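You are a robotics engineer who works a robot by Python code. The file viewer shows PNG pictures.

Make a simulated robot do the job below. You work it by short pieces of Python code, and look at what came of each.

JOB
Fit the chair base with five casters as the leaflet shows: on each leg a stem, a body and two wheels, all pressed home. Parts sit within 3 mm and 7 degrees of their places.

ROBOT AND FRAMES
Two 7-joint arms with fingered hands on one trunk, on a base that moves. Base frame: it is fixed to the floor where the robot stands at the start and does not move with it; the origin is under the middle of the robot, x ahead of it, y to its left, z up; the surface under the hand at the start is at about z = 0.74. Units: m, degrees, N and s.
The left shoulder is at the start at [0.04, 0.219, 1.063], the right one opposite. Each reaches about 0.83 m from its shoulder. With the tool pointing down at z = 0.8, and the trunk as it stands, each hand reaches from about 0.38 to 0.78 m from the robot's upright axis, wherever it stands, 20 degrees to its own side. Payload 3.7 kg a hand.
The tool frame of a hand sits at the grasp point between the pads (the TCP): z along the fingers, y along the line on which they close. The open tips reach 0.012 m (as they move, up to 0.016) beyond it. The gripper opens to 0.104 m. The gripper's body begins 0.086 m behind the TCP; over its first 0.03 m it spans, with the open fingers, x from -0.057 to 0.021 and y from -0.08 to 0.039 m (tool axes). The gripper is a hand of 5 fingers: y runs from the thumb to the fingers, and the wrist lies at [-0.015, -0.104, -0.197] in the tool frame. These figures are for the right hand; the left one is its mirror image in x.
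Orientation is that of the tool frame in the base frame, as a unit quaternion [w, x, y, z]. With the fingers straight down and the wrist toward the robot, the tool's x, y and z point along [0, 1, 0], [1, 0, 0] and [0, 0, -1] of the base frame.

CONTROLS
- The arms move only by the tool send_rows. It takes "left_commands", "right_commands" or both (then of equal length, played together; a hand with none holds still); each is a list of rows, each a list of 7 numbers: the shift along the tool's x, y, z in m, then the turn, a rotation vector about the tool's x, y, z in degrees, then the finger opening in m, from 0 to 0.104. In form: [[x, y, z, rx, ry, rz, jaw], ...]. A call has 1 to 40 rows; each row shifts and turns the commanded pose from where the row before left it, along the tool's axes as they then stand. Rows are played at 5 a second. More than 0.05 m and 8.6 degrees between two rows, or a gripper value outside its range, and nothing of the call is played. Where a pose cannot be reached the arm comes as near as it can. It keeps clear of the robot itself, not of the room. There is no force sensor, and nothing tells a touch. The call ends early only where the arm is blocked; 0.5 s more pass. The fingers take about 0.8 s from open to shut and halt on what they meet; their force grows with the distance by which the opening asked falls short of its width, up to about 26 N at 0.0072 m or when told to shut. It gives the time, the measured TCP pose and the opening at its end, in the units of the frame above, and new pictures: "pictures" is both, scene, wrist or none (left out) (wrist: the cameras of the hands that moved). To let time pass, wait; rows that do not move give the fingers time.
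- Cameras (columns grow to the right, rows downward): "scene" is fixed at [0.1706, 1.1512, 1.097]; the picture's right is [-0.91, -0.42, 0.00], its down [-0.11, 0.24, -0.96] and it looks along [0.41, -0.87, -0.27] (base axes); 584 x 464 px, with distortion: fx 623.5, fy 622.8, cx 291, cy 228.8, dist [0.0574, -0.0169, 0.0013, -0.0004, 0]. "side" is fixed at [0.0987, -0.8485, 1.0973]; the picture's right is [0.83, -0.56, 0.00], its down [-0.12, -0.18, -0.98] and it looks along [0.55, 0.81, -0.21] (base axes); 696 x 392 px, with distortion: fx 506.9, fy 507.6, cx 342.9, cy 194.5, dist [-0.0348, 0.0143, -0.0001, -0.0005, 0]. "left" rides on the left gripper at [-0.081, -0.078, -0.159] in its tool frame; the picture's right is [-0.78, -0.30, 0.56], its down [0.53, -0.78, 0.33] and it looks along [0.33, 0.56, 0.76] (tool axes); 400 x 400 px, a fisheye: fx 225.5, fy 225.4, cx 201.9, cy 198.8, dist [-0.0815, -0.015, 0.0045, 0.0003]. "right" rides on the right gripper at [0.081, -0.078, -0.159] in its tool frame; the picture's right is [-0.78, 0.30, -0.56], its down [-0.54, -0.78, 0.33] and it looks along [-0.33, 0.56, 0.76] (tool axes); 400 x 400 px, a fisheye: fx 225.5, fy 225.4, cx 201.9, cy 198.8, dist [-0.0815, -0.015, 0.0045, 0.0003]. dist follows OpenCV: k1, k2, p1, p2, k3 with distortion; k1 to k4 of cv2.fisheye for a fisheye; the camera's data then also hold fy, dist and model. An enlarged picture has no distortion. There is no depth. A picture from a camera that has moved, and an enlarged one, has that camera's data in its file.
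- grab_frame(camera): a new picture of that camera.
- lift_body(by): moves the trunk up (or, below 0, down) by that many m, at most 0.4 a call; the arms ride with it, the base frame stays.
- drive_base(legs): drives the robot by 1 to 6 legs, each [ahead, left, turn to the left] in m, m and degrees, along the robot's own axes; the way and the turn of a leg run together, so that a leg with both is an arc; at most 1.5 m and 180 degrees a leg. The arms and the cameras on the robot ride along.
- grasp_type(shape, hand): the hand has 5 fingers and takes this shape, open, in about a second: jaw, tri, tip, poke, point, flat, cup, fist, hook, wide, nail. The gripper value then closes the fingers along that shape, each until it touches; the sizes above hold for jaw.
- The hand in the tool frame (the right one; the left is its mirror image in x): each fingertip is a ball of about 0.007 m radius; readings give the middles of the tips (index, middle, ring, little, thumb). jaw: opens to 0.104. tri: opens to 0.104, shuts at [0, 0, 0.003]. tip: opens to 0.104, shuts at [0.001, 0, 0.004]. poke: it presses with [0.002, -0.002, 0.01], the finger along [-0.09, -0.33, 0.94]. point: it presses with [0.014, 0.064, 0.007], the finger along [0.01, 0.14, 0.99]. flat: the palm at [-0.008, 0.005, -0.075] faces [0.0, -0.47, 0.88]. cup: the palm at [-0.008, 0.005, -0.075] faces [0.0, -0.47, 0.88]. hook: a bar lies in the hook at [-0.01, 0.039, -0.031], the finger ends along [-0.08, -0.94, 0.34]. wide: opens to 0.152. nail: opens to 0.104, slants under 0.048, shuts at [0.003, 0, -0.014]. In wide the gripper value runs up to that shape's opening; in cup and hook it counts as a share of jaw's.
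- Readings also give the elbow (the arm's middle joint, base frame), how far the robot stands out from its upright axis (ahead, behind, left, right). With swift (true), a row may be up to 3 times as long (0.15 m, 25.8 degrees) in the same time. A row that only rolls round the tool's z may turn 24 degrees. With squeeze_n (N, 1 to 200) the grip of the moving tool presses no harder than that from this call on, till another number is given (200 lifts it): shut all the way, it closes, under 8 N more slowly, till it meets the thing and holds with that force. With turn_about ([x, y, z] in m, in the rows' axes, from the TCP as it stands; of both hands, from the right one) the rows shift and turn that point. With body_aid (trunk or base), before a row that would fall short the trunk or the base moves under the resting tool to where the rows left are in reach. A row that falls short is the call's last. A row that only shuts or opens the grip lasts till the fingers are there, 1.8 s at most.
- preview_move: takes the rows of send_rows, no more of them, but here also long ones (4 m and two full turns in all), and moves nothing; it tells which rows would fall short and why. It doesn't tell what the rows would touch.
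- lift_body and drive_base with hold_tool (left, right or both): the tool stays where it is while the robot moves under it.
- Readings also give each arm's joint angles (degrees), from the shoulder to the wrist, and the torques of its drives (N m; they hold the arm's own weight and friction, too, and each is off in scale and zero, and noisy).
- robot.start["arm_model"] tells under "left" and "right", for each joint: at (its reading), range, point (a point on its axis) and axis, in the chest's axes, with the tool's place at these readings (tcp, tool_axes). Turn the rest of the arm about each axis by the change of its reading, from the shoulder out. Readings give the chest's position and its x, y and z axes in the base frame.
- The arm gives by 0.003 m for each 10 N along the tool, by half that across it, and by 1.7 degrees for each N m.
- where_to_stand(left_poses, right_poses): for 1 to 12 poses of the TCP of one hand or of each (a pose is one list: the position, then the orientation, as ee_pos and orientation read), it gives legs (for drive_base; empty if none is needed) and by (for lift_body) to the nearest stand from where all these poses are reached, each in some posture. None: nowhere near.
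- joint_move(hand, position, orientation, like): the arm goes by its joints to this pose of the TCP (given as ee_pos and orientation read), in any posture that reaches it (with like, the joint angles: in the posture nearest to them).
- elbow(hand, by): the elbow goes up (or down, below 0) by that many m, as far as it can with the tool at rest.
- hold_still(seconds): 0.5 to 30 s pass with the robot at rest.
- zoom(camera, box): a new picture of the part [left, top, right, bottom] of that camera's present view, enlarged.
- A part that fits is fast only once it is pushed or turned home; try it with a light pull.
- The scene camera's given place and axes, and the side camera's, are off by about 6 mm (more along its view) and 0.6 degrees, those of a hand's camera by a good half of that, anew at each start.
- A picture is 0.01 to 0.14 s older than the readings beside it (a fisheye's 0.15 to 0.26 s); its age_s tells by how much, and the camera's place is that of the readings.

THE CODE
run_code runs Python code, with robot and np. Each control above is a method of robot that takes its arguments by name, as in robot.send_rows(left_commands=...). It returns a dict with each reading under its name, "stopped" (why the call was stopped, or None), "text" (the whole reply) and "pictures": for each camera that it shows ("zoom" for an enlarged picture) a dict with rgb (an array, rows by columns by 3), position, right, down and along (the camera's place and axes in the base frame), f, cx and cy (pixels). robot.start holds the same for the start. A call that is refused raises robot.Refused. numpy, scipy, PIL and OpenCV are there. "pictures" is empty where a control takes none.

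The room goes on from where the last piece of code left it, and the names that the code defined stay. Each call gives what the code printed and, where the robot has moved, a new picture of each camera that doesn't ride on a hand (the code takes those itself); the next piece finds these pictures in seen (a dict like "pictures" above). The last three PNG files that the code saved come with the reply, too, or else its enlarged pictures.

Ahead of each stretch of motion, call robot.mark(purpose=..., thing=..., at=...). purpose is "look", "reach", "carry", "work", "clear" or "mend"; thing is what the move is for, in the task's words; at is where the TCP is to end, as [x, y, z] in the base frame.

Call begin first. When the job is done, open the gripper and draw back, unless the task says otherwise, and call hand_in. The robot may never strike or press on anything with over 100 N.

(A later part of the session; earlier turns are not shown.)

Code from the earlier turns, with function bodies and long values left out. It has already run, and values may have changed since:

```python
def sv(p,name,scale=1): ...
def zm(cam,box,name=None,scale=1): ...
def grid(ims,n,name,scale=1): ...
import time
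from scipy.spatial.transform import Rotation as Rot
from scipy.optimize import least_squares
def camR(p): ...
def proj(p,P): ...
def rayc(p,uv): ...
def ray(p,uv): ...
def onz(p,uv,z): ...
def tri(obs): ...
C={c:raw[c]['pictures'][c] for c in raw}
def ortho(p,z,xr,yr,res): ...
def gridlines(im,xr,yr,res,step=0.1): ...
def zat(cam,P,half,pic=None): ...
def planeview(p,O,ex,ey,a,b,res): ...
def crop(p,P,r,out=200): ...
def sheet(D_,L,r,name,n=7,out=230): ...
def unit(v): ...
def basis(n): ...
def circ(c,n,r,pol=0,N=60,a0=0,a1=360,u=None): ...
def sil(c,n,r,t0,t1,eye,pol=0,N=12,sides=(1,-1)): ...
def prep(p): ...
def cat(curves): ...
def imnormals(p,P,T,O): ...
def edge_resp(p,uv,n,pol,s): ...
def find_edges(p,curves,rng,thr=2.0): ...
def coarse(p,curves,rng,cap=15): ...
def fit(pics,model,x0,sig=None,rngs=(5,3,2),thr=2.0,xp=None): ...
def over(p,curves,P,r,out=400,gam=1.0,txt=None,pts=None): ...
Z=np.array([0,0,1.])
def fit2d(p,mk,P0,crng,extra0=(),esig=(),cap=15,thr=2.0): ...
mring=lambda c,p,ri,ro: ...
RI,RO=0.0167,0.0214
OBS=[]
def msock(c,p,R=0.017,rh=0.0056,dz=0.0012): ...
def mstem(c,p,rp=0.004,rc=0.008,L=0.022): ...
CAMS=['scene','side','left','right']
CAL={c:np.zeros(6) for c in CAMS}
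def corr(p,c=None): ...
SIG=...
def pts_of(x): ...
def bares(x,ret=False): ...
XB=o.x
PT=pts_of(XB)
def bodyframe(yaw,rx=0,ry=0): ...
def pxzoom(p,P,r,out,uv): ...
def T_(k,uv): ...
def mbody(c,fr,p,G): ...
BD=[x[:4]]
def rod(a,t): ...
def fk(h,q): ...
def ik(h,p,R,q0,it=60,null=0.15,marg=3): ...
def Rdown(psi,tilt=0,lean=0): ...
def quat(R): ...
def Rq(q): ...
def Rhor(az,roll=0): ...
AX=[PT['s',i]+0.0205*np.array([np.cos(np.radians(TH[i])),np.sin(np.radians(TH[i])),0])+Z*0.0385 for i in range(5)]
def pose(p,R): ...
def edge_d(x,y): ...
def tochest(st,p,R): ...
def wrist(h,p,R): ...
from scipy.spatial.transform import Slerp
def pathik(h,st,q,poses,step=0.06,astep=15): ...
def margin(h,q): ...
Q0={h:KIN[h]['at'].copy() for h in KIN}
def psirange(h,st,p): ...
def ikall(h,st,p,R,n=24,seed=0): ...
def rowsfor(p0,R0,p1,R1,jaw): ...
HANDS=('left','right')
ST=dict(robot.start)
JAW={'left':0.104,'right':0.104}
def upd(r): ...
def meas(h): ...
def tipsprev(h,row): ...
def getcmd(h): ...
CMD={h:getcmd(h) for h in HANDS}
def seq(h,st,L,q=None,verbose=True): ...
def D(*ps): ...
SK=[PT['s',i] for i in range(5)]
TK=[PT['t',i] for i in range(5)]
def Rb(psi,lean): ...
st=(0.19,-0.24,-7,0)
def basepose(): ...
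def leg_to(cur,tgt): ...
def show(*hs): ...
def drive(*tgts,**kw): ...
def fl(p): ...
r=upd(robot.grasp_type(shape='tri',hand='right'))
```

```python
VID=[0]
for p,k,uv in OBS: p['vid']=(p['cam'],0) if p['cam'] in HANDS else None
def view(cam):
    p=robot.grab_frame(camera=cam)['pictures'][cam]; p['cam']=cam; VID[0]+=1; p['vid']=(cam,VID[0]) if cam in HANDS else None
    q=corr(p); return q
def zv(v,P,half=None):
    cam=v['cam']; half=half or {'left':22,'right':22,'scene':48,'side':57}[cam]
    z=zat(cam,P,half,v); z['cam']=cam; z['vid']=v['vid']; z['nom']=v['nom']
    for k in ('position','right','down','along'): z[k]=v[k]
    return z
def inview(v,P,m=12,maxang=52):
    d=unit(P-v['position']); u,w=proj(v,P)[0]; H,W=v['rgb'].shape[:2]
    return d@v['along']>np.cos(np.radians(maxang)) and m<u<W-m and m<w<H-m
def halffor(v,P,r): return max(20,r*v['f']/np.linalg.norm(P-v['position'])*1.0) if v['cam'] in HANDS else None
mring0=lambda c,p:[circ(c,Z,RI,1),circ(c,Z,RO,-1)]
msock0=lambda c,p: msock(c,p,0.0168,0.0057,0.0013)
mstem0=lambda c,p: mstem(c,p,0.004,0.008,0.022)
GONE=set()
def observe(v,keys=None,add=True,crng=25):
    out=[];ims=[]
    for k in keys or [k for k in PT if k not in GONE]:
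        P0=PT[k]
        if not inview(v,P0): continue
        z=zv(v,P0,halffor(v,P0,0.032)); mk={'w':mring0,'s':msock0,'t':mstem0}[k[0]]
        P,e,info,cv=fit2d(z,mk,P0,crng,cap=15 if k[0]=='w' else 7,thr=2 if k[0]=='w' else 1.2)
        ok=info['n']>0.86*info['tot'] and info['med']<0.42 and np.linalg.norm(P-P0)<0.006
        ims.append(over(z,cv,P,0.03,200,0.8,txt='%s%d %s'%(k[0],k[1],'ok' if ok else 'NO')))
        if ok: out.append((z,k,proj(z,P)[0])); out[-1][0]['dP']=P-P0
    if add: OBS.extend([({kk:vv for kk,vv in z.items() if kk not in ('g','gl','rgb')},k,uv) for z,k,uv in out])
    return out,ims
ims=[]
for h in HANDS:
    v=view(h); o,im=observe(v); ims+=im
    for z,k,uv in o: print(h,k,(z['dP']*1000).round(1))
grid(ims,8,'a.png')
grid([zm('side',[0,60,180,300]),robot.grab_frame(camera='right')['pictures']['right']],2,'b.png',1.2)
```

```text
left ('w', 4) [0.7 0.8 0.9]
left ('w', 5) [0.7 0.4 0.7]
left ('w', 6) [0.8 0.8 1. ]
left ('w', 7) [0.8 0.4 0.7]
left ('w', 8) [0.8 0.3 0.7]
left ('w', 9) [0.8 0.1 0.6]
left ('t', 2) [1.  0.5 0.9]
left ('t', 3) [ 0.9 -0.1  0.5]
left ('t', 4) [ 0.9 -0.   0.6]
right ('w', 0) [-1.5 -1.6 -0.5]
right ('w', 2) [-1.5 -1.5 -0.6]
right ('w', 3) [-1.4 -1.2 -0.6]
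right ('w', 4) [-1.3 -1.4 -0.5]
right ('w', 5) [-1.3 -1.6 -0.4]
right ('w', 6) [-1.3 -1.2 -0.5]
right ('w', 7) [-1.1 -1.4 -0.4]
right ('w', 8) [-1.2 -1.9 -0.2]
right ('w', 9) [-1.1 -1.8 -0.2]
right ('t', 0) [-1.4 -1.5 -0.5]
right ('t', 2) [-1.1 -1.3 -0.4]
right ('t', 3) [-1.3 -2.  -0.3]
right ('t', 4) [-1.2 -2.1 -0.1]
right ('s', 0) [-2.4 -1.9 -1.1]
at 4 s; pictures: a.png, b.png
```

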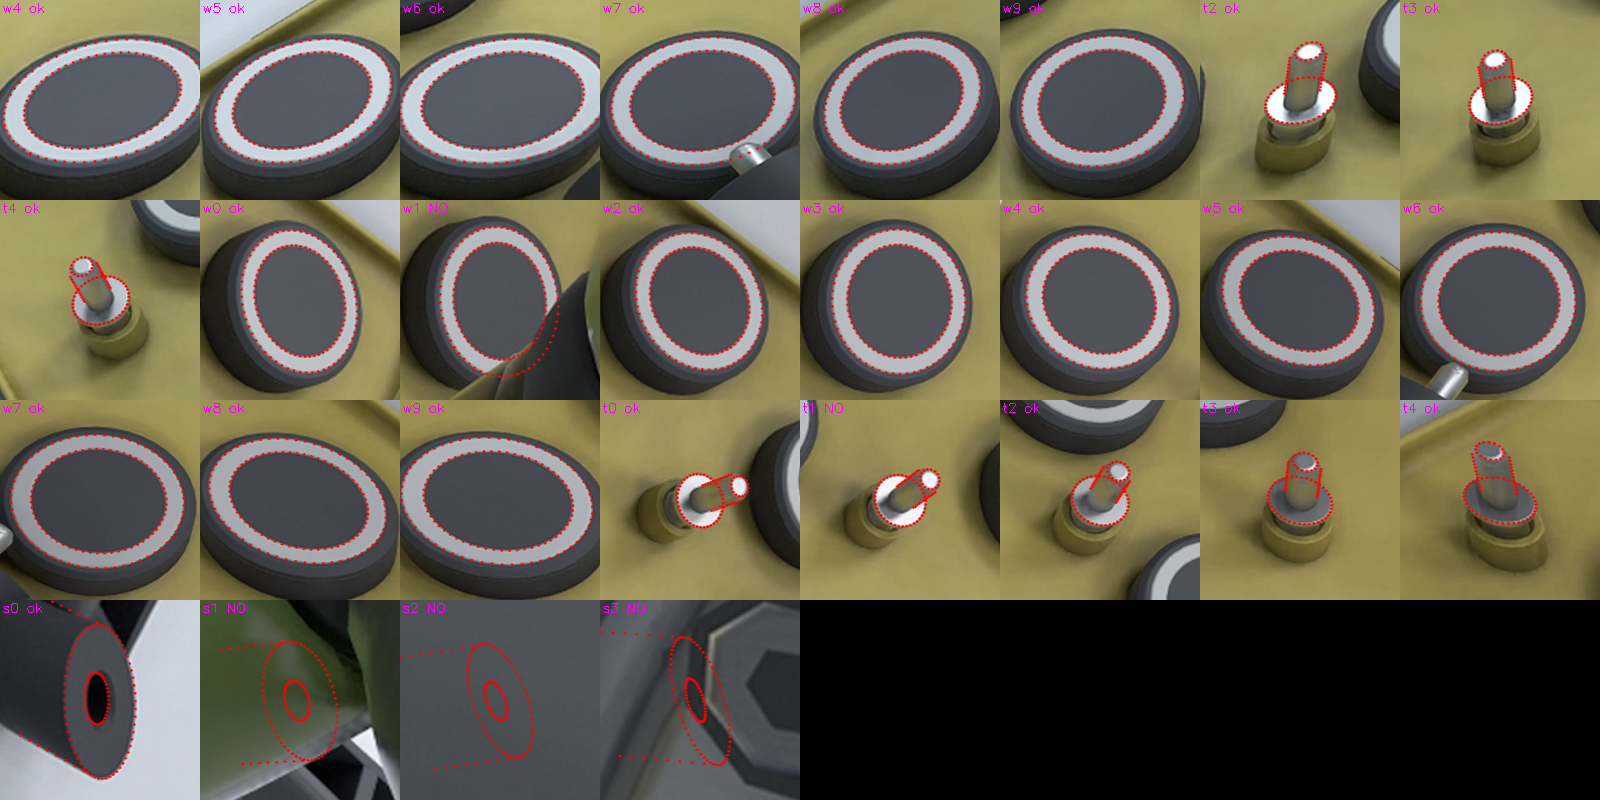

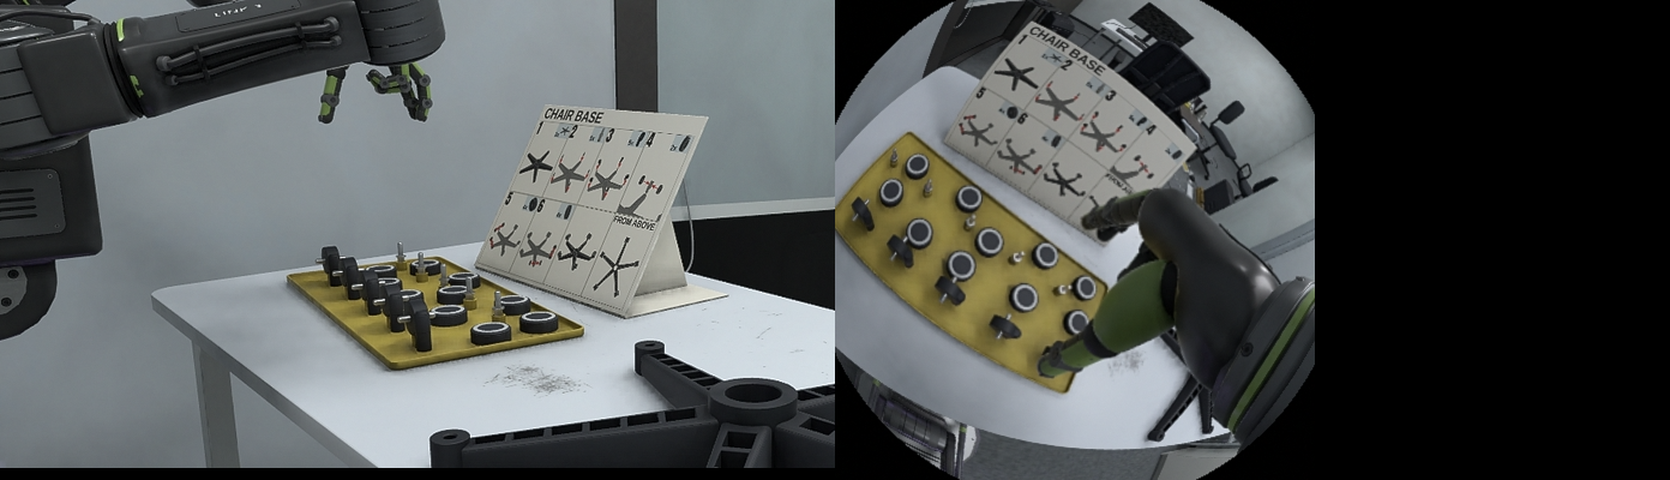

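```python
def bundle(verbose=True):
    global XB,PT,SK,TK
    vids=sorted({p['vid'] for p,k,uv in OBS if p['vid']}); groups={}
    for p,k,uv in OBS:
        b=p.get('nom') or {kk:p[kk] for kk in ('position','right','down','along')}
        g=groups.setdefault((p['cam'],p['vid']),dict(b=b,k=[],n=[])); g['k'].append(k); g['n'].append(((np.array(uv)-[p['cx'],p['cy']])/p['f']))
    for g in groups.values():
        U,_,Vt=np.linalg.svd(camR(g['b'])); g['R']=U@Vt; g['d']=unit(np.c_[np.array(g['n']),np.ones(len(g['n']))])
    def res(x,ret=False):
        d=pts_of(x); r=[]
        for (cam,vid),g in groups.items():
            j=CAMS.index(cam); c=x[37+6*j:43+6*j]; R=g['R']@Rot.from_rotvec(c[3:]).as_matrix(); o=g['b']['position']+g['R']@c[:3]
            if vid:
                n=x[61+6*vids.index(vid):][:6]; Rn=Rot.from_rotvec(n[3:]).as_matrix(); tcp=o+R@TCPC[cam]; R=Rn@R; o=tcp+n[:3]+Rn@(o-tcp)
            X=(np.array([d[k] for k in g['k']])-o)@R; r.append(np.cross(X,g['d']).ravel()/0.00012)
        r=np.concatenate(r)
        if ret: return r*0.12
        r=np.sign(r)*np.sqrt(8*(np.sqrt(1+r*r/4)-1))
        sp=np.linalg.norm(d['t',4]-d['t',0])
        return np.r_[r,np.concatenate([x[37+6*j:43+6*j]/SIG[c] for j,c in enumerate(CAMS)]),(x[61:].reshape(-1,6)/np.r_[[SP]*3,[np.radians(SR)]*3]).ravel()]
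    o=least_squares(res,np.r_[XB[:61],np.zeros(6*len(vids))],x_scale=np.r_[np.full(61+6*len(vids),1e-3)],method='lm')
    old=PT; XB=o.x; PT=pts_of(XB); SK=[PT['s',i] for i in range(5)]; TK=[PT['t',i] for i in range(5)]
    for j,c in enumerate(CAMS): CAL[c]=XB[37+6*j:43+6*j].copy()
    A=np.array([old[k] for k in PT]); B=np.array([PT[k] for k in PT]); Rr=Rot.align_vectors(B-B.mean(0),A-A.mean(0))[0].as_matrix(); sc=np.linalg.norm(B-B.mean(0))/np.linalg.norm(A-A.mean(0))
    for b in BD: b[:3]=B.mean(0)+sc*Rr@(b[:3]-A.mean(0)); b[3]+=np.arctan2(Rr[1,0],Rr[0,0])
    if verbose:
        for c in CAMS: print(c,(CAL[c][:3]*1000).round(2),np.degrees(CAL[c][3:]).round(3))
        for i,v in enumerate(vids): n=XB[61+6*i:][:6]; print(v,(n[:3]*1000).round(2),np.degrees(n[3:]).round(3))
        r=res(XB,True); print('rms',r.std().round(3),'max',abs(r).max().round(2),'shift mm',((B-A).mean(0)*1000).round(2),'spacing',np.linalg.norm(TK[4]-TK[0]).round(4),'base',XB[32:37])
        print('sd',(np.sqrt(np.diag(np.linalg.inv(o.jac.T@o.jac)))[[0,1,20,32,33,36,55,56,57]]*1000).round(2))
SP,SR=0.0006,0.08
TCPC={}
for h in HANDS: TCPC[h]=camR(C[h]).T@(np.array(robot.start[h+'_ee_pos'])-C[h]['position'])
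print(TCPC)
bundle()

def curve(pts,blend):
    pts=[np.array(p,float) for p in pts]; out=[pts[0]]
    for i in range(1,len(pts)-1):
        a,b,c=pts[i-1:i+2]; la=np.linalg.norm(b-a); lc=np.linalg.norm(c-b); bl=blend[i-1] if np.ndim(blend) else blend
        p0=b+(a-b)*min(bl/max(la,1e-9),0.5 if i>1 else 0.8); p2=b+(c-b)*min(bl/max(lc,1e-9),0.5 if i<len(pts)-2 else 0.8)
        out+=list(np.linspace(out[-1],p0,20))[1:]
        out+=[(1-t)**2*p0+2*t*(1-t)*b+t*t*p2 for t in np.linspace(0,1,20)[1:]]
    out+=list(np.linspace(out[-1],pts[-1],20))[1:]; out=np.array(out); s=np.r_[0,np.cumsum(np.linalg.norm(np.diff(out,axis=0),axis=1))]
    return out,s
def smooth(u,a,b): t=np.clip((u-a)/max(b-a,1e-9),0,1); return 0.5*t+0.5*t*t*(3-2*t)
def traj(h,wps,Rs=None,jaw=None,span=(0,1),jspan=(0,1),blend=0.06,v=0.045,acc=0.012,v0=None,v1=None,w=8.0,start=None):
    """dense timed path: returns (T, f(t)->p,R,jaw)"""
    p0,R0,j0=start or (*CMD[h],JAW[h]); jaw=j0 if jaw is None else jaw
    Rs=[R0]+([] if Rs is None else ([Rs] if np.ndim(Rs)==2 else list(Rs)))
    if len(Rs)==1: Rs.append(R0)
    ang=np.r_[0,np.cumsum([np.degrees(Rot.from_matrix(Rs[i+1]@Rs[i].T).magnitude())+1e-6 for i in range(len(Rs)-1)])]
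    sl=Slerp(ang/ang[-1],Rot.from_matrix(Rs)); pts,s=curve([p0]+list(wps),blend); L=max(s[-1],1e-6); s=s+np.linspace(0,1e-9,len(s))
    u=np.linspace(0,1,400); ru=smooth(u,*span); ds=L/399; da=np.diff(ru)*ang[-1]
    vv=np.minimum(v,w*ds/np.maximum(da,1e-9)); um=(u[1:]+u[:-1])/2*L
    vv=np.minimum(vv,np.sqrt((v0 or acc*0.5)**2+2*acc*um)); vv=np.minimum(vv,np.sqrt((v1 or acc*0.4)**2+2*acc*(L-um)))
    t=np.r_[0,np.cumsum(ds/vv)]
    def f(x):
        uu=np.interp(x*t[-1],t,u); return np.array([np.interp(uu*L,s,pts[:,i]) for i in range(3)]),sl(float(np.clip(smooth(uu,*span),0,1))).as_matrix(),float(j0+(jaw-j0)*np.clip((uu-jspan[0])/max(jspan[1]-jspan[0],1e-9),0,1))
    return t[-1],f
def sample(trs,n=None):
    n=n or max(1,int(np.ceil(max(T for T,f in trs.values())-1e-6))); return {h:[f(k/n) for k in range(1,n+1)] for h,(T,f) in trs.items()}
def torows(h,poses):
    p0,R0=CMD[h]; rows=[]
    for p,R,j in poses: rows.append(rowsfor(p0,R0,p,R,float(np.clip(j,0,0.104)))); p0,R0=p,R
    return rows
def prev(P):
    r=robot.preview_move(**{h+'_commands':torows(h,P[h])[:40] for h in P}); return [l for l in r['text'].split('\n') if 'fingertips' not in l]
def play(P,check=True,**kw):
    n=len(next(iter(P.values())))
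    for a in range(0,n,40):
        Q={h:P[h][a:a+40] for h in P}
        if check:
            t=prev(Q)
            if t!=['every row is in reach']: raise RuntimeError(str(t))
        r=upd(robot.send_rows(**{h+'_commands':torows(h,Q[h]) for h in Q},**kw))
        for h in Q: CMD[h]=(Q[h][-1][0].copy(),Q[h][-1][1].copy()); JAW[h]=Q[h][-1][2]
        odd=[l for l in r['text'].split('\n') if l.split(':')[0] not in robot.start]
        if odd: print('NOTE',odd)
        if r.get('stopped'):
            for h in Q: CMD[h]=getcmd(h)
            raise RuntimeError('stopped')
    return r
def move(h,wps,Rs=None,jaw=None,send={},**kw): return play(sample({h:traj(h,wps,Rs,jaw,**kw)}),**send)
P=sample({'right':traj('right',[TK[0]+Z*0.12,TK[0]+Z*0.036],Rdown(10),0.03,span=(0,0.7),jspan=(0,0.7))})
print(np.array(torows('right',P['right'])).round(3),prev(P))
```

```text
{'left': array([0.0029, 0.0347, 0.1919]), 'right': array([-0.001 ,  0.0351,  0.1928])}
scene [2.69 1.36 5.27] [0.122 0.    0.615]
side [ 0.87 -4.16 -2.09] [ 0.059 -0.06   0.102]
left [ 0.05  0.23 -0.39] [-0.118  0.112  0.088]
right [-0.56 -0.51  0.89] [ 0.198 -0.113  0.118]
('left', 0) [0.42 0.04 0.1 ] [ 0.038 -0.029  0.03 ]
('left', 1) [-0.45 -0.08 -0.08] [-0.043  0.048 -0.035]
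('right', 0) [-0.59 -0.04 -0.48] [-0.021 -0.038 -0.059]
('right', 2) [0.64 0.13 0.4 ] [0.044 0.025 0.064]
rms 0.066 max 0.51 shift mm [-0.82 -0.2   0.28] spacing 0.4004 base [ 0.5896 -0.2051  0.2624  2.6378  0.7769]
sd [1.45 1.5  1.43 1.58 1.73 1.42 1.38 1.38 1.33]
[[-0.006  0.007  0.008 -0.004  0.002 -0.194  0.099]
 [-0.013  0.013  0.015 -0.01   0.006 -0.542  0.09 ]
 [-0.019  0.019  0.023 -0.021  0.013 -1.081  0.076]
 [-0.024  0.024  0.029 -0.029  0.018 -1.513  0.059]
 [-0.024  0.022  0.031 -0.026  0.016 -1.34   0.042]
 [-0.016  0.014  0.038 -0.011  0.007 -0.593  0.03 ]
 [-0.005  0.004  0.034  0.     0.     0.     0.03 ]
 [-0.     0.     0.023  0.     0.     0.     0.03 ]
 [-0.    -0.     0.011  0.     0.     0.     0.03 ]] ['every row is in reach']
at 4 s; pictures: scene, side
```

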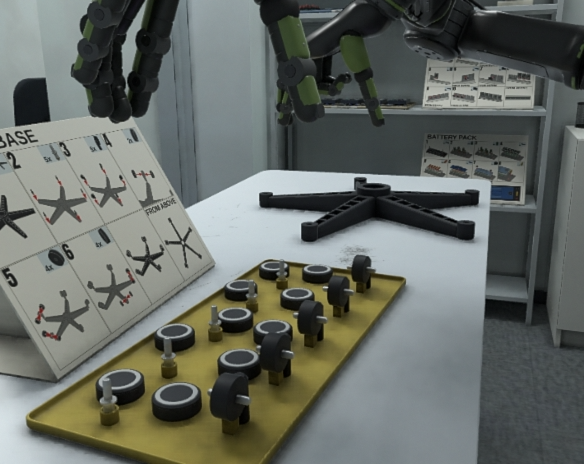

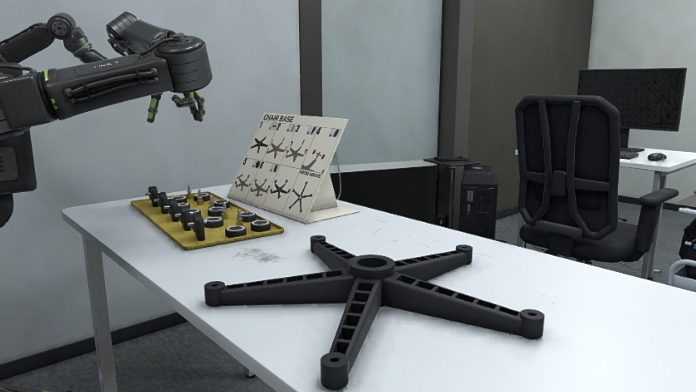

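```python
robot.mark(purpose='reach',thing='stem',at=fl(TK[0]+Z*0.012))
move('right',[TK[0]+Z*0.12,TK[0]+Z*0.038],Rdown(10),0.026,span=(0,0.7),jspan=(0,0.7))
show('right'); print(ST['right_fingertips']); print(getcmd('right')[0]-CMD['right'][0])
def tips(h): p,R=meas(h); return p+np.array(ST[h+'_fingertips'])@R.T
def ball(c,r,e): return circ(c,unit(c-e),r,0,30)
def shots(h,P,r,cams=None,curves=None,out=520,gam=0.75,name='a.png',n=3):
    ims=[];zs=[]
    for cam in cams or (h,'scene','side'):
        v=view(cam)
        if not inview(v,P,4,56): continue
        half=max({'scene':48,'side':57}.get(cam,20),1.05*r*v['f']/np.linalg.norm(P-v['position'])*(1 if cam in HANDS else 1.4))
        z=zv(v,P,half); zs.append(z); ims.append(over(z,curves(z) if curves else None,P,r,out,gam,txt=cam))
    if name: grid(ims,n,name)
    return zs,ims
v=view('right'); o,im=observe(v); grid(im,8,'b.png')
for z,k,uv in o: print(k,(z['dP']*1000).round(1))
T_=tips('right')[[0,1,4]]
zs,_=shots('right',TK[0]+Z*0.028,0.04,curves=lambda z:[ball(t,0.007,z['position']) for t in T_]+mstem0(TK[0],z))
```

```text
NOTE ["right joints allow a turn about the tool's z of: [170.0, -40.0]"]
right p [0.57   0.3231 0.8076] p-cmd mm [-0.2  1.1 -1.4] rot [-0.01  0.16  0.07] gap 0.0248 q [82.3, 37.3, -90.5, 104.9, -131.4, 71.1, -110.7] elb [0.3652, 0.0192, 1.0291]
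t 7.0 base [0.0311 0.3841 4.7437] [0.032, 0.3826, 4.7] chest z 1.0619 out [0.593, 0.399, 0.602, 0.456]
[[0.0084, 0.0201, 0.005], [-0.0088, 0.0205, 0.0033], [-0.0256, -0.007, -0.0556], [-0.0362, -0.0071, -0.061], [-0.0004, -0.0208, 0.0026]]
[-0.0006  0.      0.0002]
('w', 1) [-0.4 -2.1  0.4]
('w', 2) [-0.2 -1.6  0.3]
('w', 3) [-0.4 -1.7  0.2]
('w', 4) [-0.2 -1.4  0.2]
('w', 5) [-0.2 -1.2  0.2]
('w', 6) [-0.4 -1.1  0. ]
('t', 0) [-0.  -1.9  0.5]
('t', 1) [-0.2 -1.6  0.3]
('t', 2) [-0.2 -1.2  0.2]
at 7 s; pictures: scene, side, b.png, a.png
```

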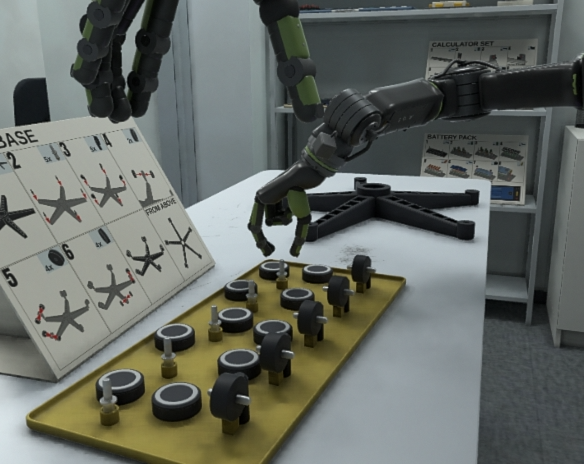

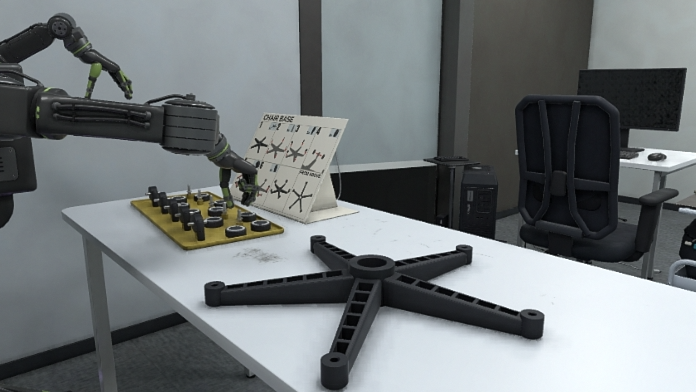

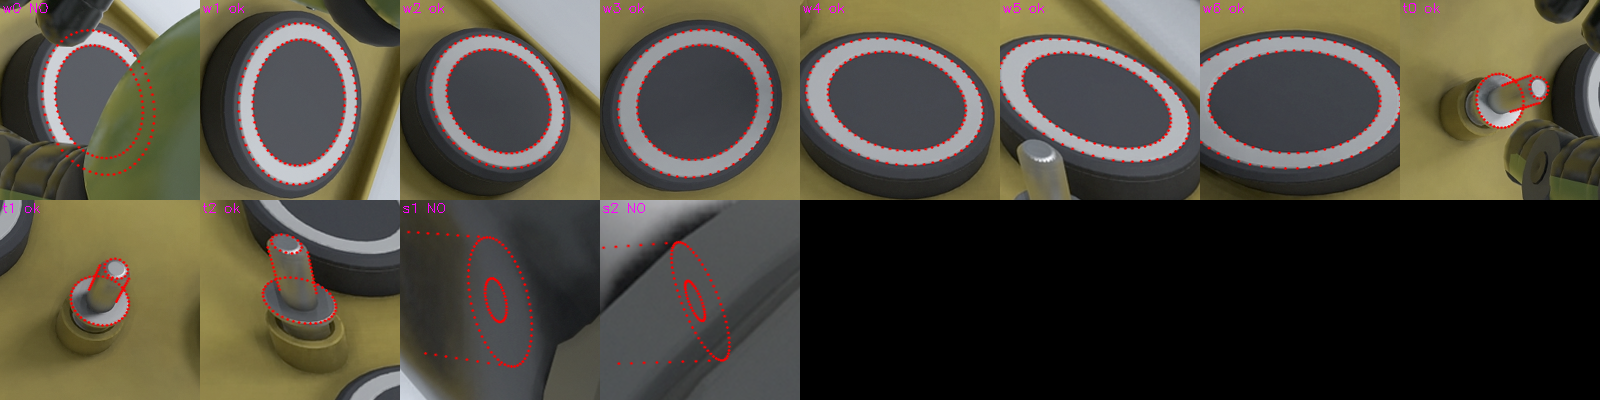

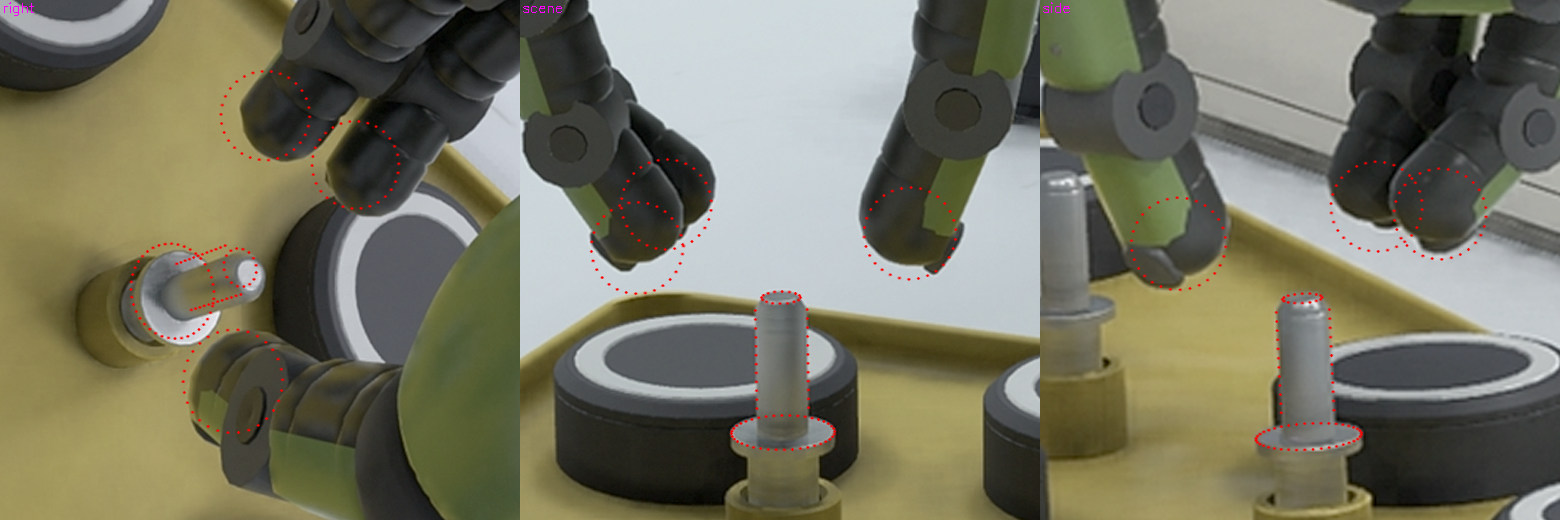

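```python
def setpose(p,v):
    for k in ('position','right','down','along'): p[k]=v[k]
    return p
def shifted(v,n):
    R=camR(v); tcp=v['position']+R@TCPC[v['cam']]; Rn=Rot.from_rotvec(n[3:]).as_matrix(); q=dict(v); q['position']=tcp+n[:3]+Rn@(v['position']-tcp); q['right'],q['down'],q['along']=(Rn@R).T; return q
def localize(v,obs,sp=0.0012,sr=0.1):
    sig=np.r_[[sp]*3,[np.radians(sr)]*3]
    def res(y):
        q=shifted(v,y*sig); return np.r_[np.concatenate([np.cross((PT[k]-q['position'])@camR(q),rayc(z,uv)[0])/0.00012 for z,k,uv in obs]),y]
    o=least_squares(res,np.zeros(6),loss='soft_l1',f_scale=2); return shifted(v,o.x*sig),o.x*sig,o.fun[:-6].std()*0.12
vl,n,rms=localize(v,o); print(n[:3]*1000,np.degrees(n[3:]),rms)
setpose(zs[0],vl)
pR,RR=meas('right')
dirs=[RR@unit([0,-0.6,0.8]),RR@unit([0,-0.6,0.8]),RR@unit([0,0.45,0.9])]
def mball(c,r,d,p,a=75,b=25):
    e=p['position']; n=unit(c-e); side=np.cross(n,d); inner=RR[:,1]*(-np.sign((c-pR)@RR[:,1])); sg=np.sign(side@inner)
    a0,a1=(-b,a+15) if sg>0 else (-a-15,b)
    return circ(c,n,r,0,20,a0,a1,d)
def mballs(x,p): return [mball(x[3*i:3*i+3],x[9+(i==2)],dirs[i],p) for i in range(3)]
g=T_+Z*np.array([[0.004],[0.002],[0.002]])
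x,info=fit(zs,mballs,np.r_[g.ravel(),0.0068,0.007],[0.003]*9+[0.0004]*2,rngs=(7,5,3,2)); print(info['n'],info['tot'],info['med'],x[9:])
BL=x[:9].reshape(3,3); print('world-read mm',((BL-T_)*1000).round(1)); print('tool',((BL-pR)@RR*1000).round(1)); print('rel. stem',((BL-TK[0])@RR*1000).round(1))
grid([over(z,mballs(x,z),TK[0]+Z*0.032,0.035,540,0.7) for z in zs],3,'a.png')
```

```text
[ 0.4578  1.5856 -1.0032] [ 0.0499 -0.0625 -0.0049] 0.05731974439485328
178 180 0.3050216676213423 [0.0066 0.0075]
world-read mm [[-0.7  0.   4.6]
 [-1.3 -0.2  3. ]
 [-0.1  0.6  3. ]]
tool [[  8.6  19.4   0.4]
 [ -8.8  19.2   0.3]
 [  0.2 -20.8  -0.4]]
rel. stem [[  9.7  19.3 -36.2]
 [ -7.7  19.1 -36.3]
 [  1.3 -20.9 -37. ]]
at 7 s; pictures: a.png
```

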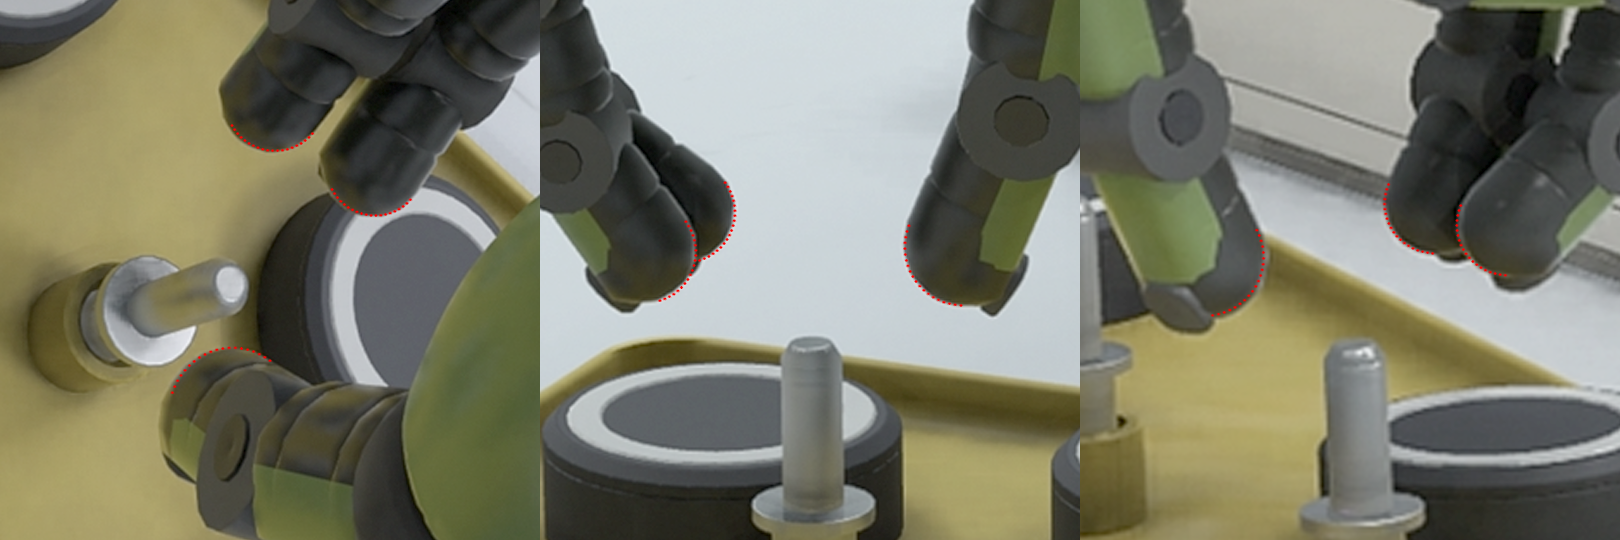

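```python
BALLC={'right':(camR(vl).T@(BL-vl['position']).T).T}; BALLT={'right':np.array(ST['right_fingertips'])[[0,1,4]]}
MOUNT={'right':(RR.T@(v['nom']['position']-pR),RR.T@camR(v['nom']))}
print(MOUNT)
p0,R0=CMD['right']; g=p0+R0@np.array([-0.001,-0.0017,0.028])
move('right',[g],acc=0.006)
r=play({'right':[(g,R0,0.0)]},check=False,squeeze_n=12); show('right'); print(ST['right_fingertips'])
zs,_=shots('right',TK[0]+Z*0.005,0.035,curves=lambda z:mstem0(TK[0],z))
```

```text
{'right': (array([ 0.0804, -0.0793, -0.1598]), array([[-0.7751, -0.5354, -0.3355],
       [ 0.2974, -0.7776,  0.5539],
       [-0.5575,  0.3296,  0.762 ]]))}
NOTE ["right joints allow a turn about the tool's z of: [160.0, -40.0]"]
NOTE ["right joints allow a turn about the tool's z of: [160.0, -40.0]"]
right p [0.5687 0.3213 0.7797] p-cmd mm [ 0.   0.5 -1.3] rot [-0.03  0.32  0.07] gap 0.0 q [79.5, 37.4, -91.9, 104.5, -134.8, 69.0, -109.3] elb [0.3606, 0.0172, 1.0132]
t 9.7 base [0.0311 0.3841 4.7437] [0.032, 0.3827, 4.7] chest z 1.0618 out [0.579, 0.399, 0.602, 0.457]
[[0.0095, 0.0076, 0.0042], [-0.0085, 0.004, 0.0022], [-0.0248, -0.0079, -0.057], [-0.0358, -0.0079, -0.0625], [-0.0008, -0.004, 0.0019]]
at 10 s; pictures: scene, side, a.png
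```

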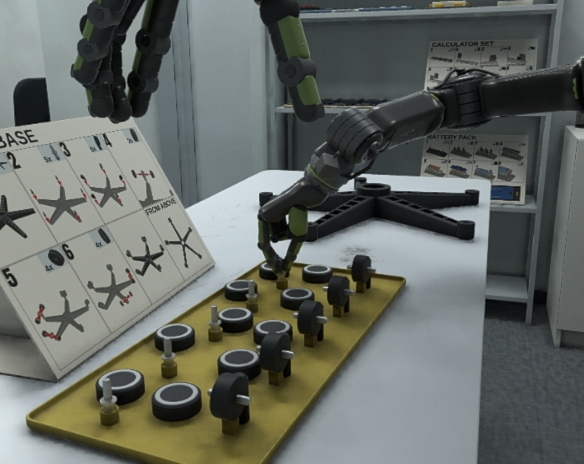

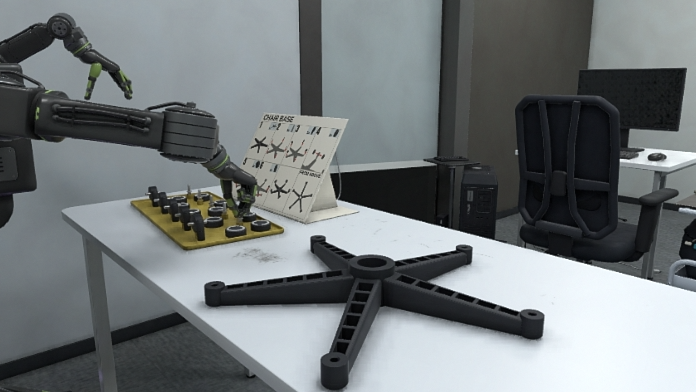

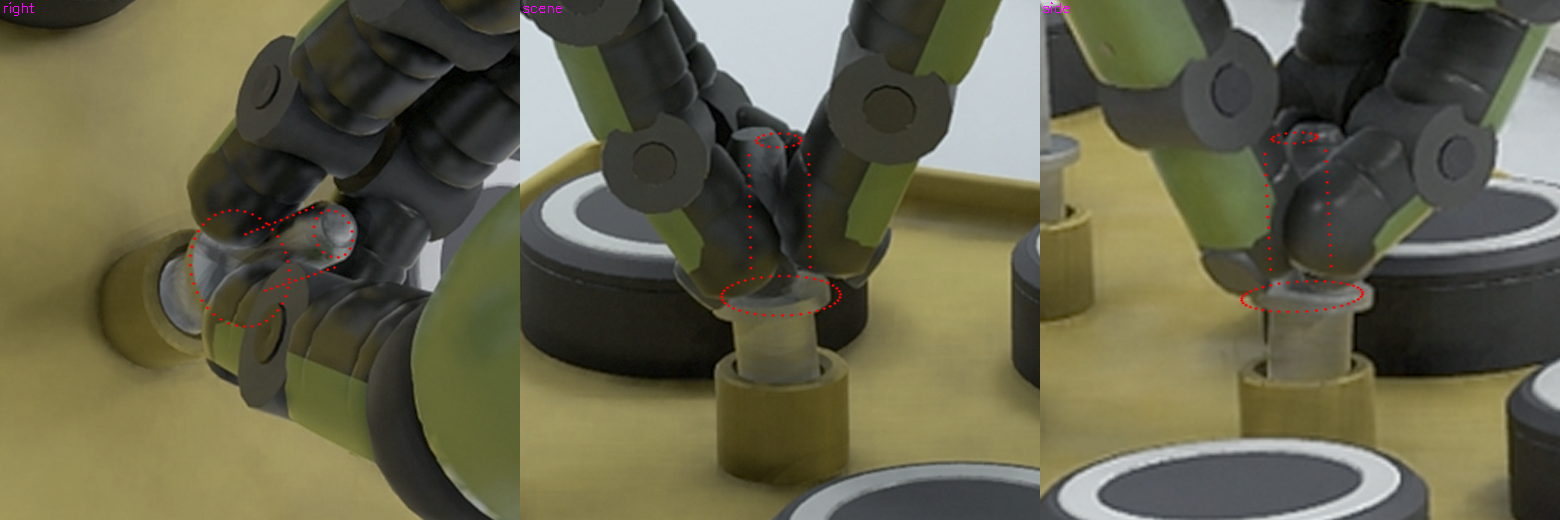

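```python
def axis_from(a,b,R=np.eye(3)): return R@unit([a,b,1.0])
def mstemfull(c,n,p,pin=True,bottom=True,L0=0.0035,L1=0.02):
    e=p['position']; cv=[sil(c,n,0.0055,-L1,-L0,e,0,12),circ(c,n,0.008,0,24,-110,110,e-c),circ(c-0.002*n,n,0.008,0,16,-80,80,e-c)]
    if pin: cv+=[sil(c,n,0.004,0.015,0.020,e,0,4),circ(c+n*0.022,n,0.003,0,16)]
    return cv
v=view('right'); o,im=observe(v,[k for k in PT if k!=('t',0)]); vl,n,rms=localize(v,o); print(n[:3]*1000,np.degrees(n[3:]),rms,len(o))
setpose(zs[0],vl); pR,RR=meas('right')
m=lambda x,p: mstemfull(x[:3],axis_from(x[3],x[4]),p,L1=0.009)
x,info=fit(zs,m,np.r_[TK[0]+[0.0015,0,0],0.08,0.0],[0.002]*3+[0.1]*2,rngs=(8,5,3,2)); print(x,info['n'],info['tot'],info['med'])
print('collar in tool',(x[:3]-pR)@RR*1000,'axis',axis_from(x[3],x[4])@RR)
grid([over(z,m(x,z),TK[0]+Z*0.006,0.022,540,0.6) for z in zs]+[over(z,None,TK[0]+Z*0.006,0.022,540,0.5) for z in zs],3,'a.png')
```

```text
[ 1.0883 -0.1413 -1.0284] [-0.0771 -0.0493 -0.0215] 0.05736042270705874 5
[0.5716 0.3226 0.7718 0.092  0.0057] 186 264 0.3498335964443213
collar in tool [0.7756 3.0834 7.8492] axis [-0.01    0.0856 -0.9963]
at 11 s; pictures: a.png
```

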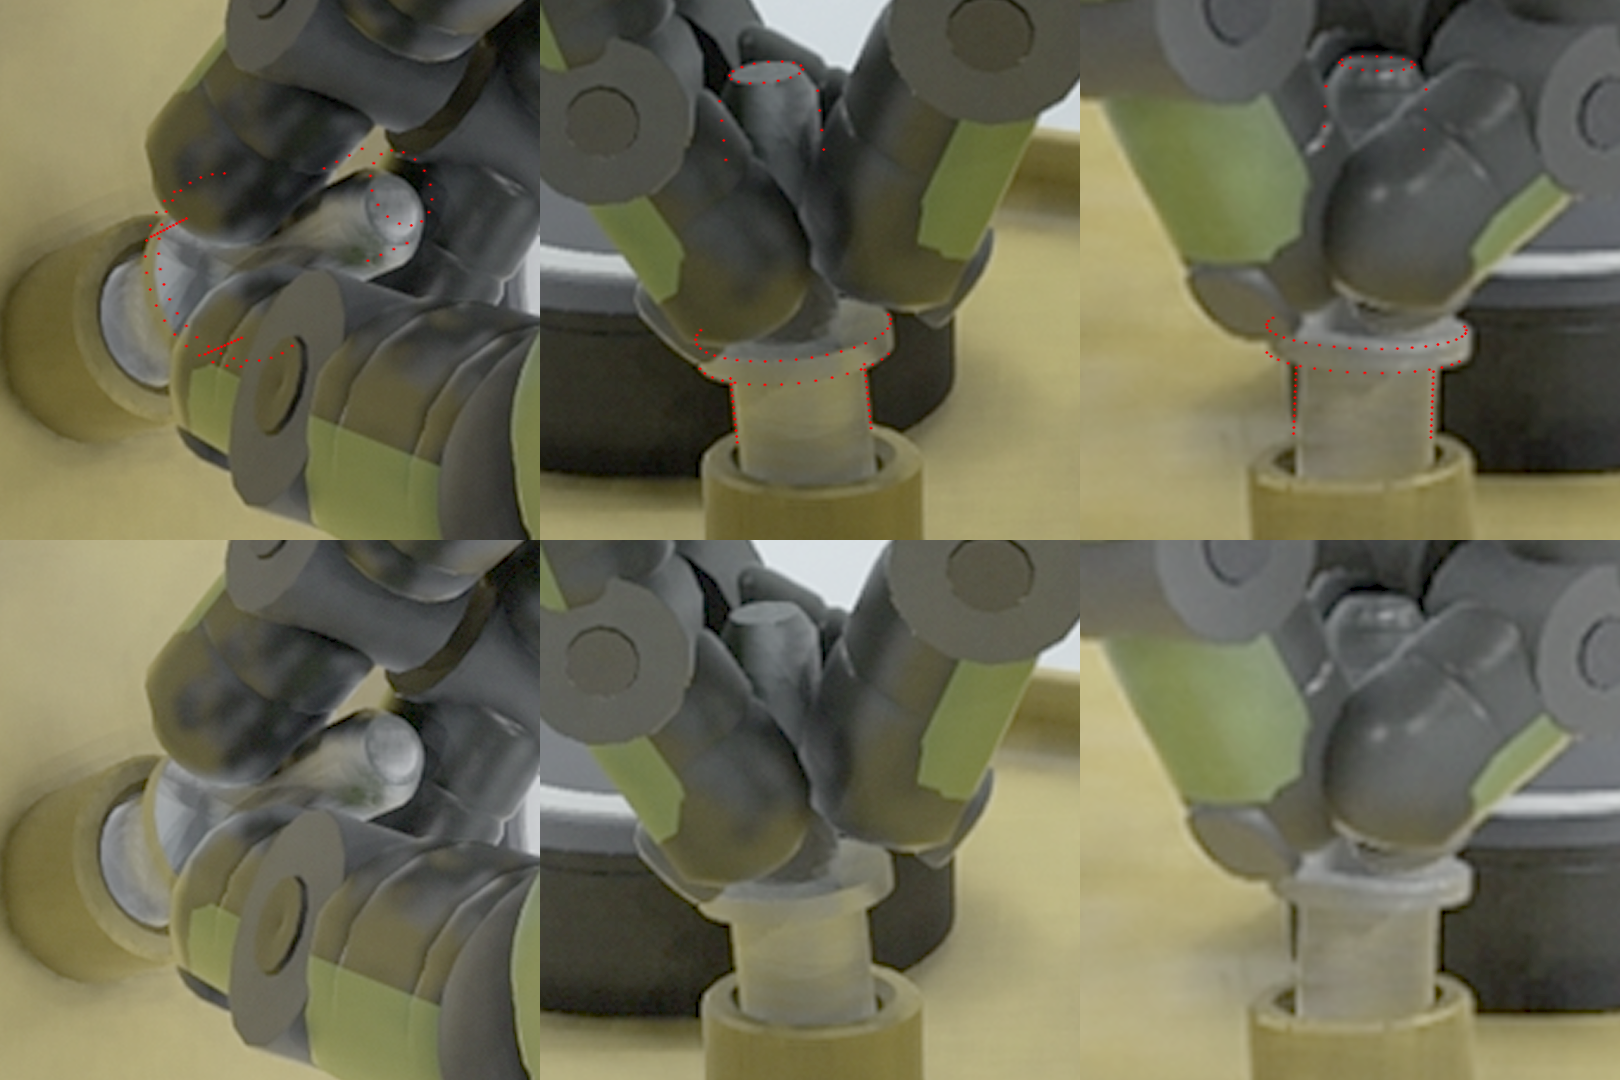

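```python
zs,_=shots('right',TK[0]+Z*0.005,0.03,name=None); setpose(zs[0],vl)
x,info=fit(zs,m,np.r_[TK[0]+[0.0015,0,0],0.08,0.0],[0.002]*3+[0.1]*2,rngs=(8,5,3,2)); print(x,info['n'],info['tot'],info['med'])
grid([over(z,m(x,z),TK[0]+Z*0.006,0.022,540,0.6) for z in zs],3,'a.png')
print(v['nom']['position'],zs[0]['nom']['position'],zs[0]['age_s']); grid(im,8,'b.png')
```

```text
[0.5719 0.3222 0.7718 0.0865 0.0224] 194 264 0.2681030613264043
[0.4747 0.3871 0.9418] [0.4747 0.3871 0.9418] 0.193
at 11 s; pictures: a.png, b.png
```

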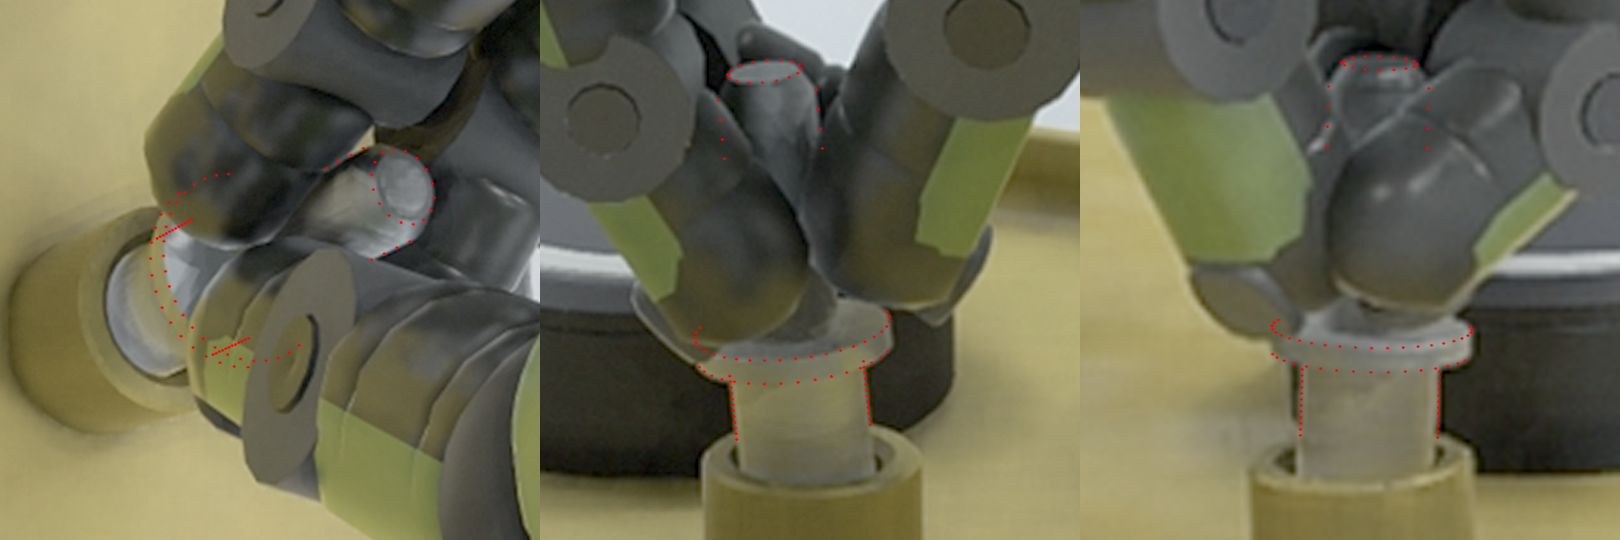

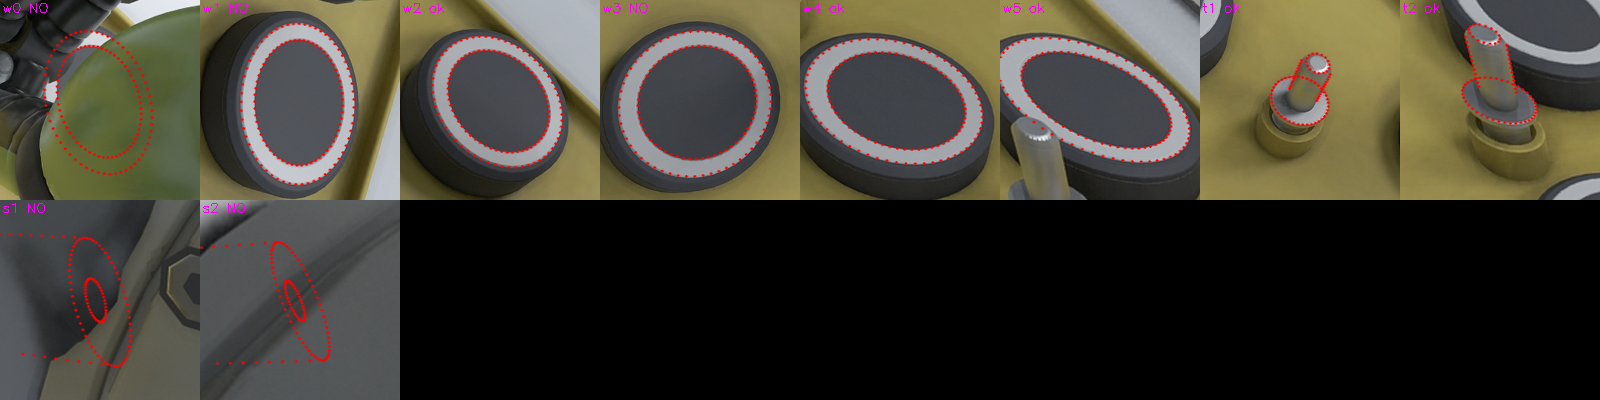

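```python
def settle(t=0.6): time.sleep(t)
def camtool(h,v):
    """true tool pose from a (localized) hand view, with the current mount estimate"""
    t,Rm=MOUNT[h]; c=CAL[h]; Rc=Rm@Rot.from_rotvec(c[3:]).as_matrix(); tc=t+Rm@c[:3]
    R=camR(v)@Rc.T; return v['position']-R@tc,R
pT,RT=camtool('right',vl); c_in=RT.T@(x[:3]-pT); n_in=RT.T@axis_from(x[3],x[4]); print(c_in*1000,n_in)
robot.mark(purpose='carry',thing='stem',at=fl(SK[1]+Z*0.012))
p0,R0=CMD['right']; move('right',[p0+0.013*axis_from(x[3],x[4])],acc=0.006); settle(); show('right'); print(ST['right_fingertips'])
GONE.add(('t',0))
v=view('right'); o,im=observe(v); vl,n,rms=localize(v,o); print(n[:3]*1000,rms,len(o)); pT,RT=camtool('right',vl)
zs,_=shots('right',pT+RT@c_in,0.03,name=None); setpose(zs[0],vl)
m=lambda x,p: mstemfull(pT+RT@x[:3],RT@unit([x[3],x[4],-1]),p,L1=0.018)
x,info=fit(zs,m,np.r_[c_in,n_in[:2]],[0.002]*3+[0.1]*2,rngs=(8,5,3,2)); print(x,info['n'],info['tot'],info['med'])
grid([over(z,m(x,z),pT+RT@x[:3],0.028,540,0.6) for z in zs],3,'a.png')
```

```text
[-0.6393  4.3384  8.77  ] [ 0.0077  0.0867 -0.9962]
NOTE ["right joints allow a turn about the tool's z of: [160.0, -40.0]"]
right p [0.568  0.3219 0.7941] p-cmd mm [-1.8  0.9  0.2] rot [-0.01  0.16  0.07] gap 0.0 q [80.8, 37.5, -91.2, 104.9, -133.2, 70.1, -109.9] elb [0.3621, 0.0154, 1.0197]
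t 11.9 base [0.0312 0.384  4.7379] [0.032, 0.3826, 4.7] chest z 1.0619 out [0.58, 0.399, 0.602, 0.458]
[[0.0087, 0.0051, 0.0034], [-0.0089, 0.0029, 0.0011], [-0.0251, -0.0041, -0.0659], [-0.0375, -0.0043, -0.0707], [0.0004, 0.0, 0.0003]]
[ 0.4604  0.7842 -0.6358] 0.05003613394198761 8
[0.0004 0.0032 0.0071 0.0233 0.081 ] 114 264 0.49093801726500375
at 12 s; pictures: scene, side, a.png
```

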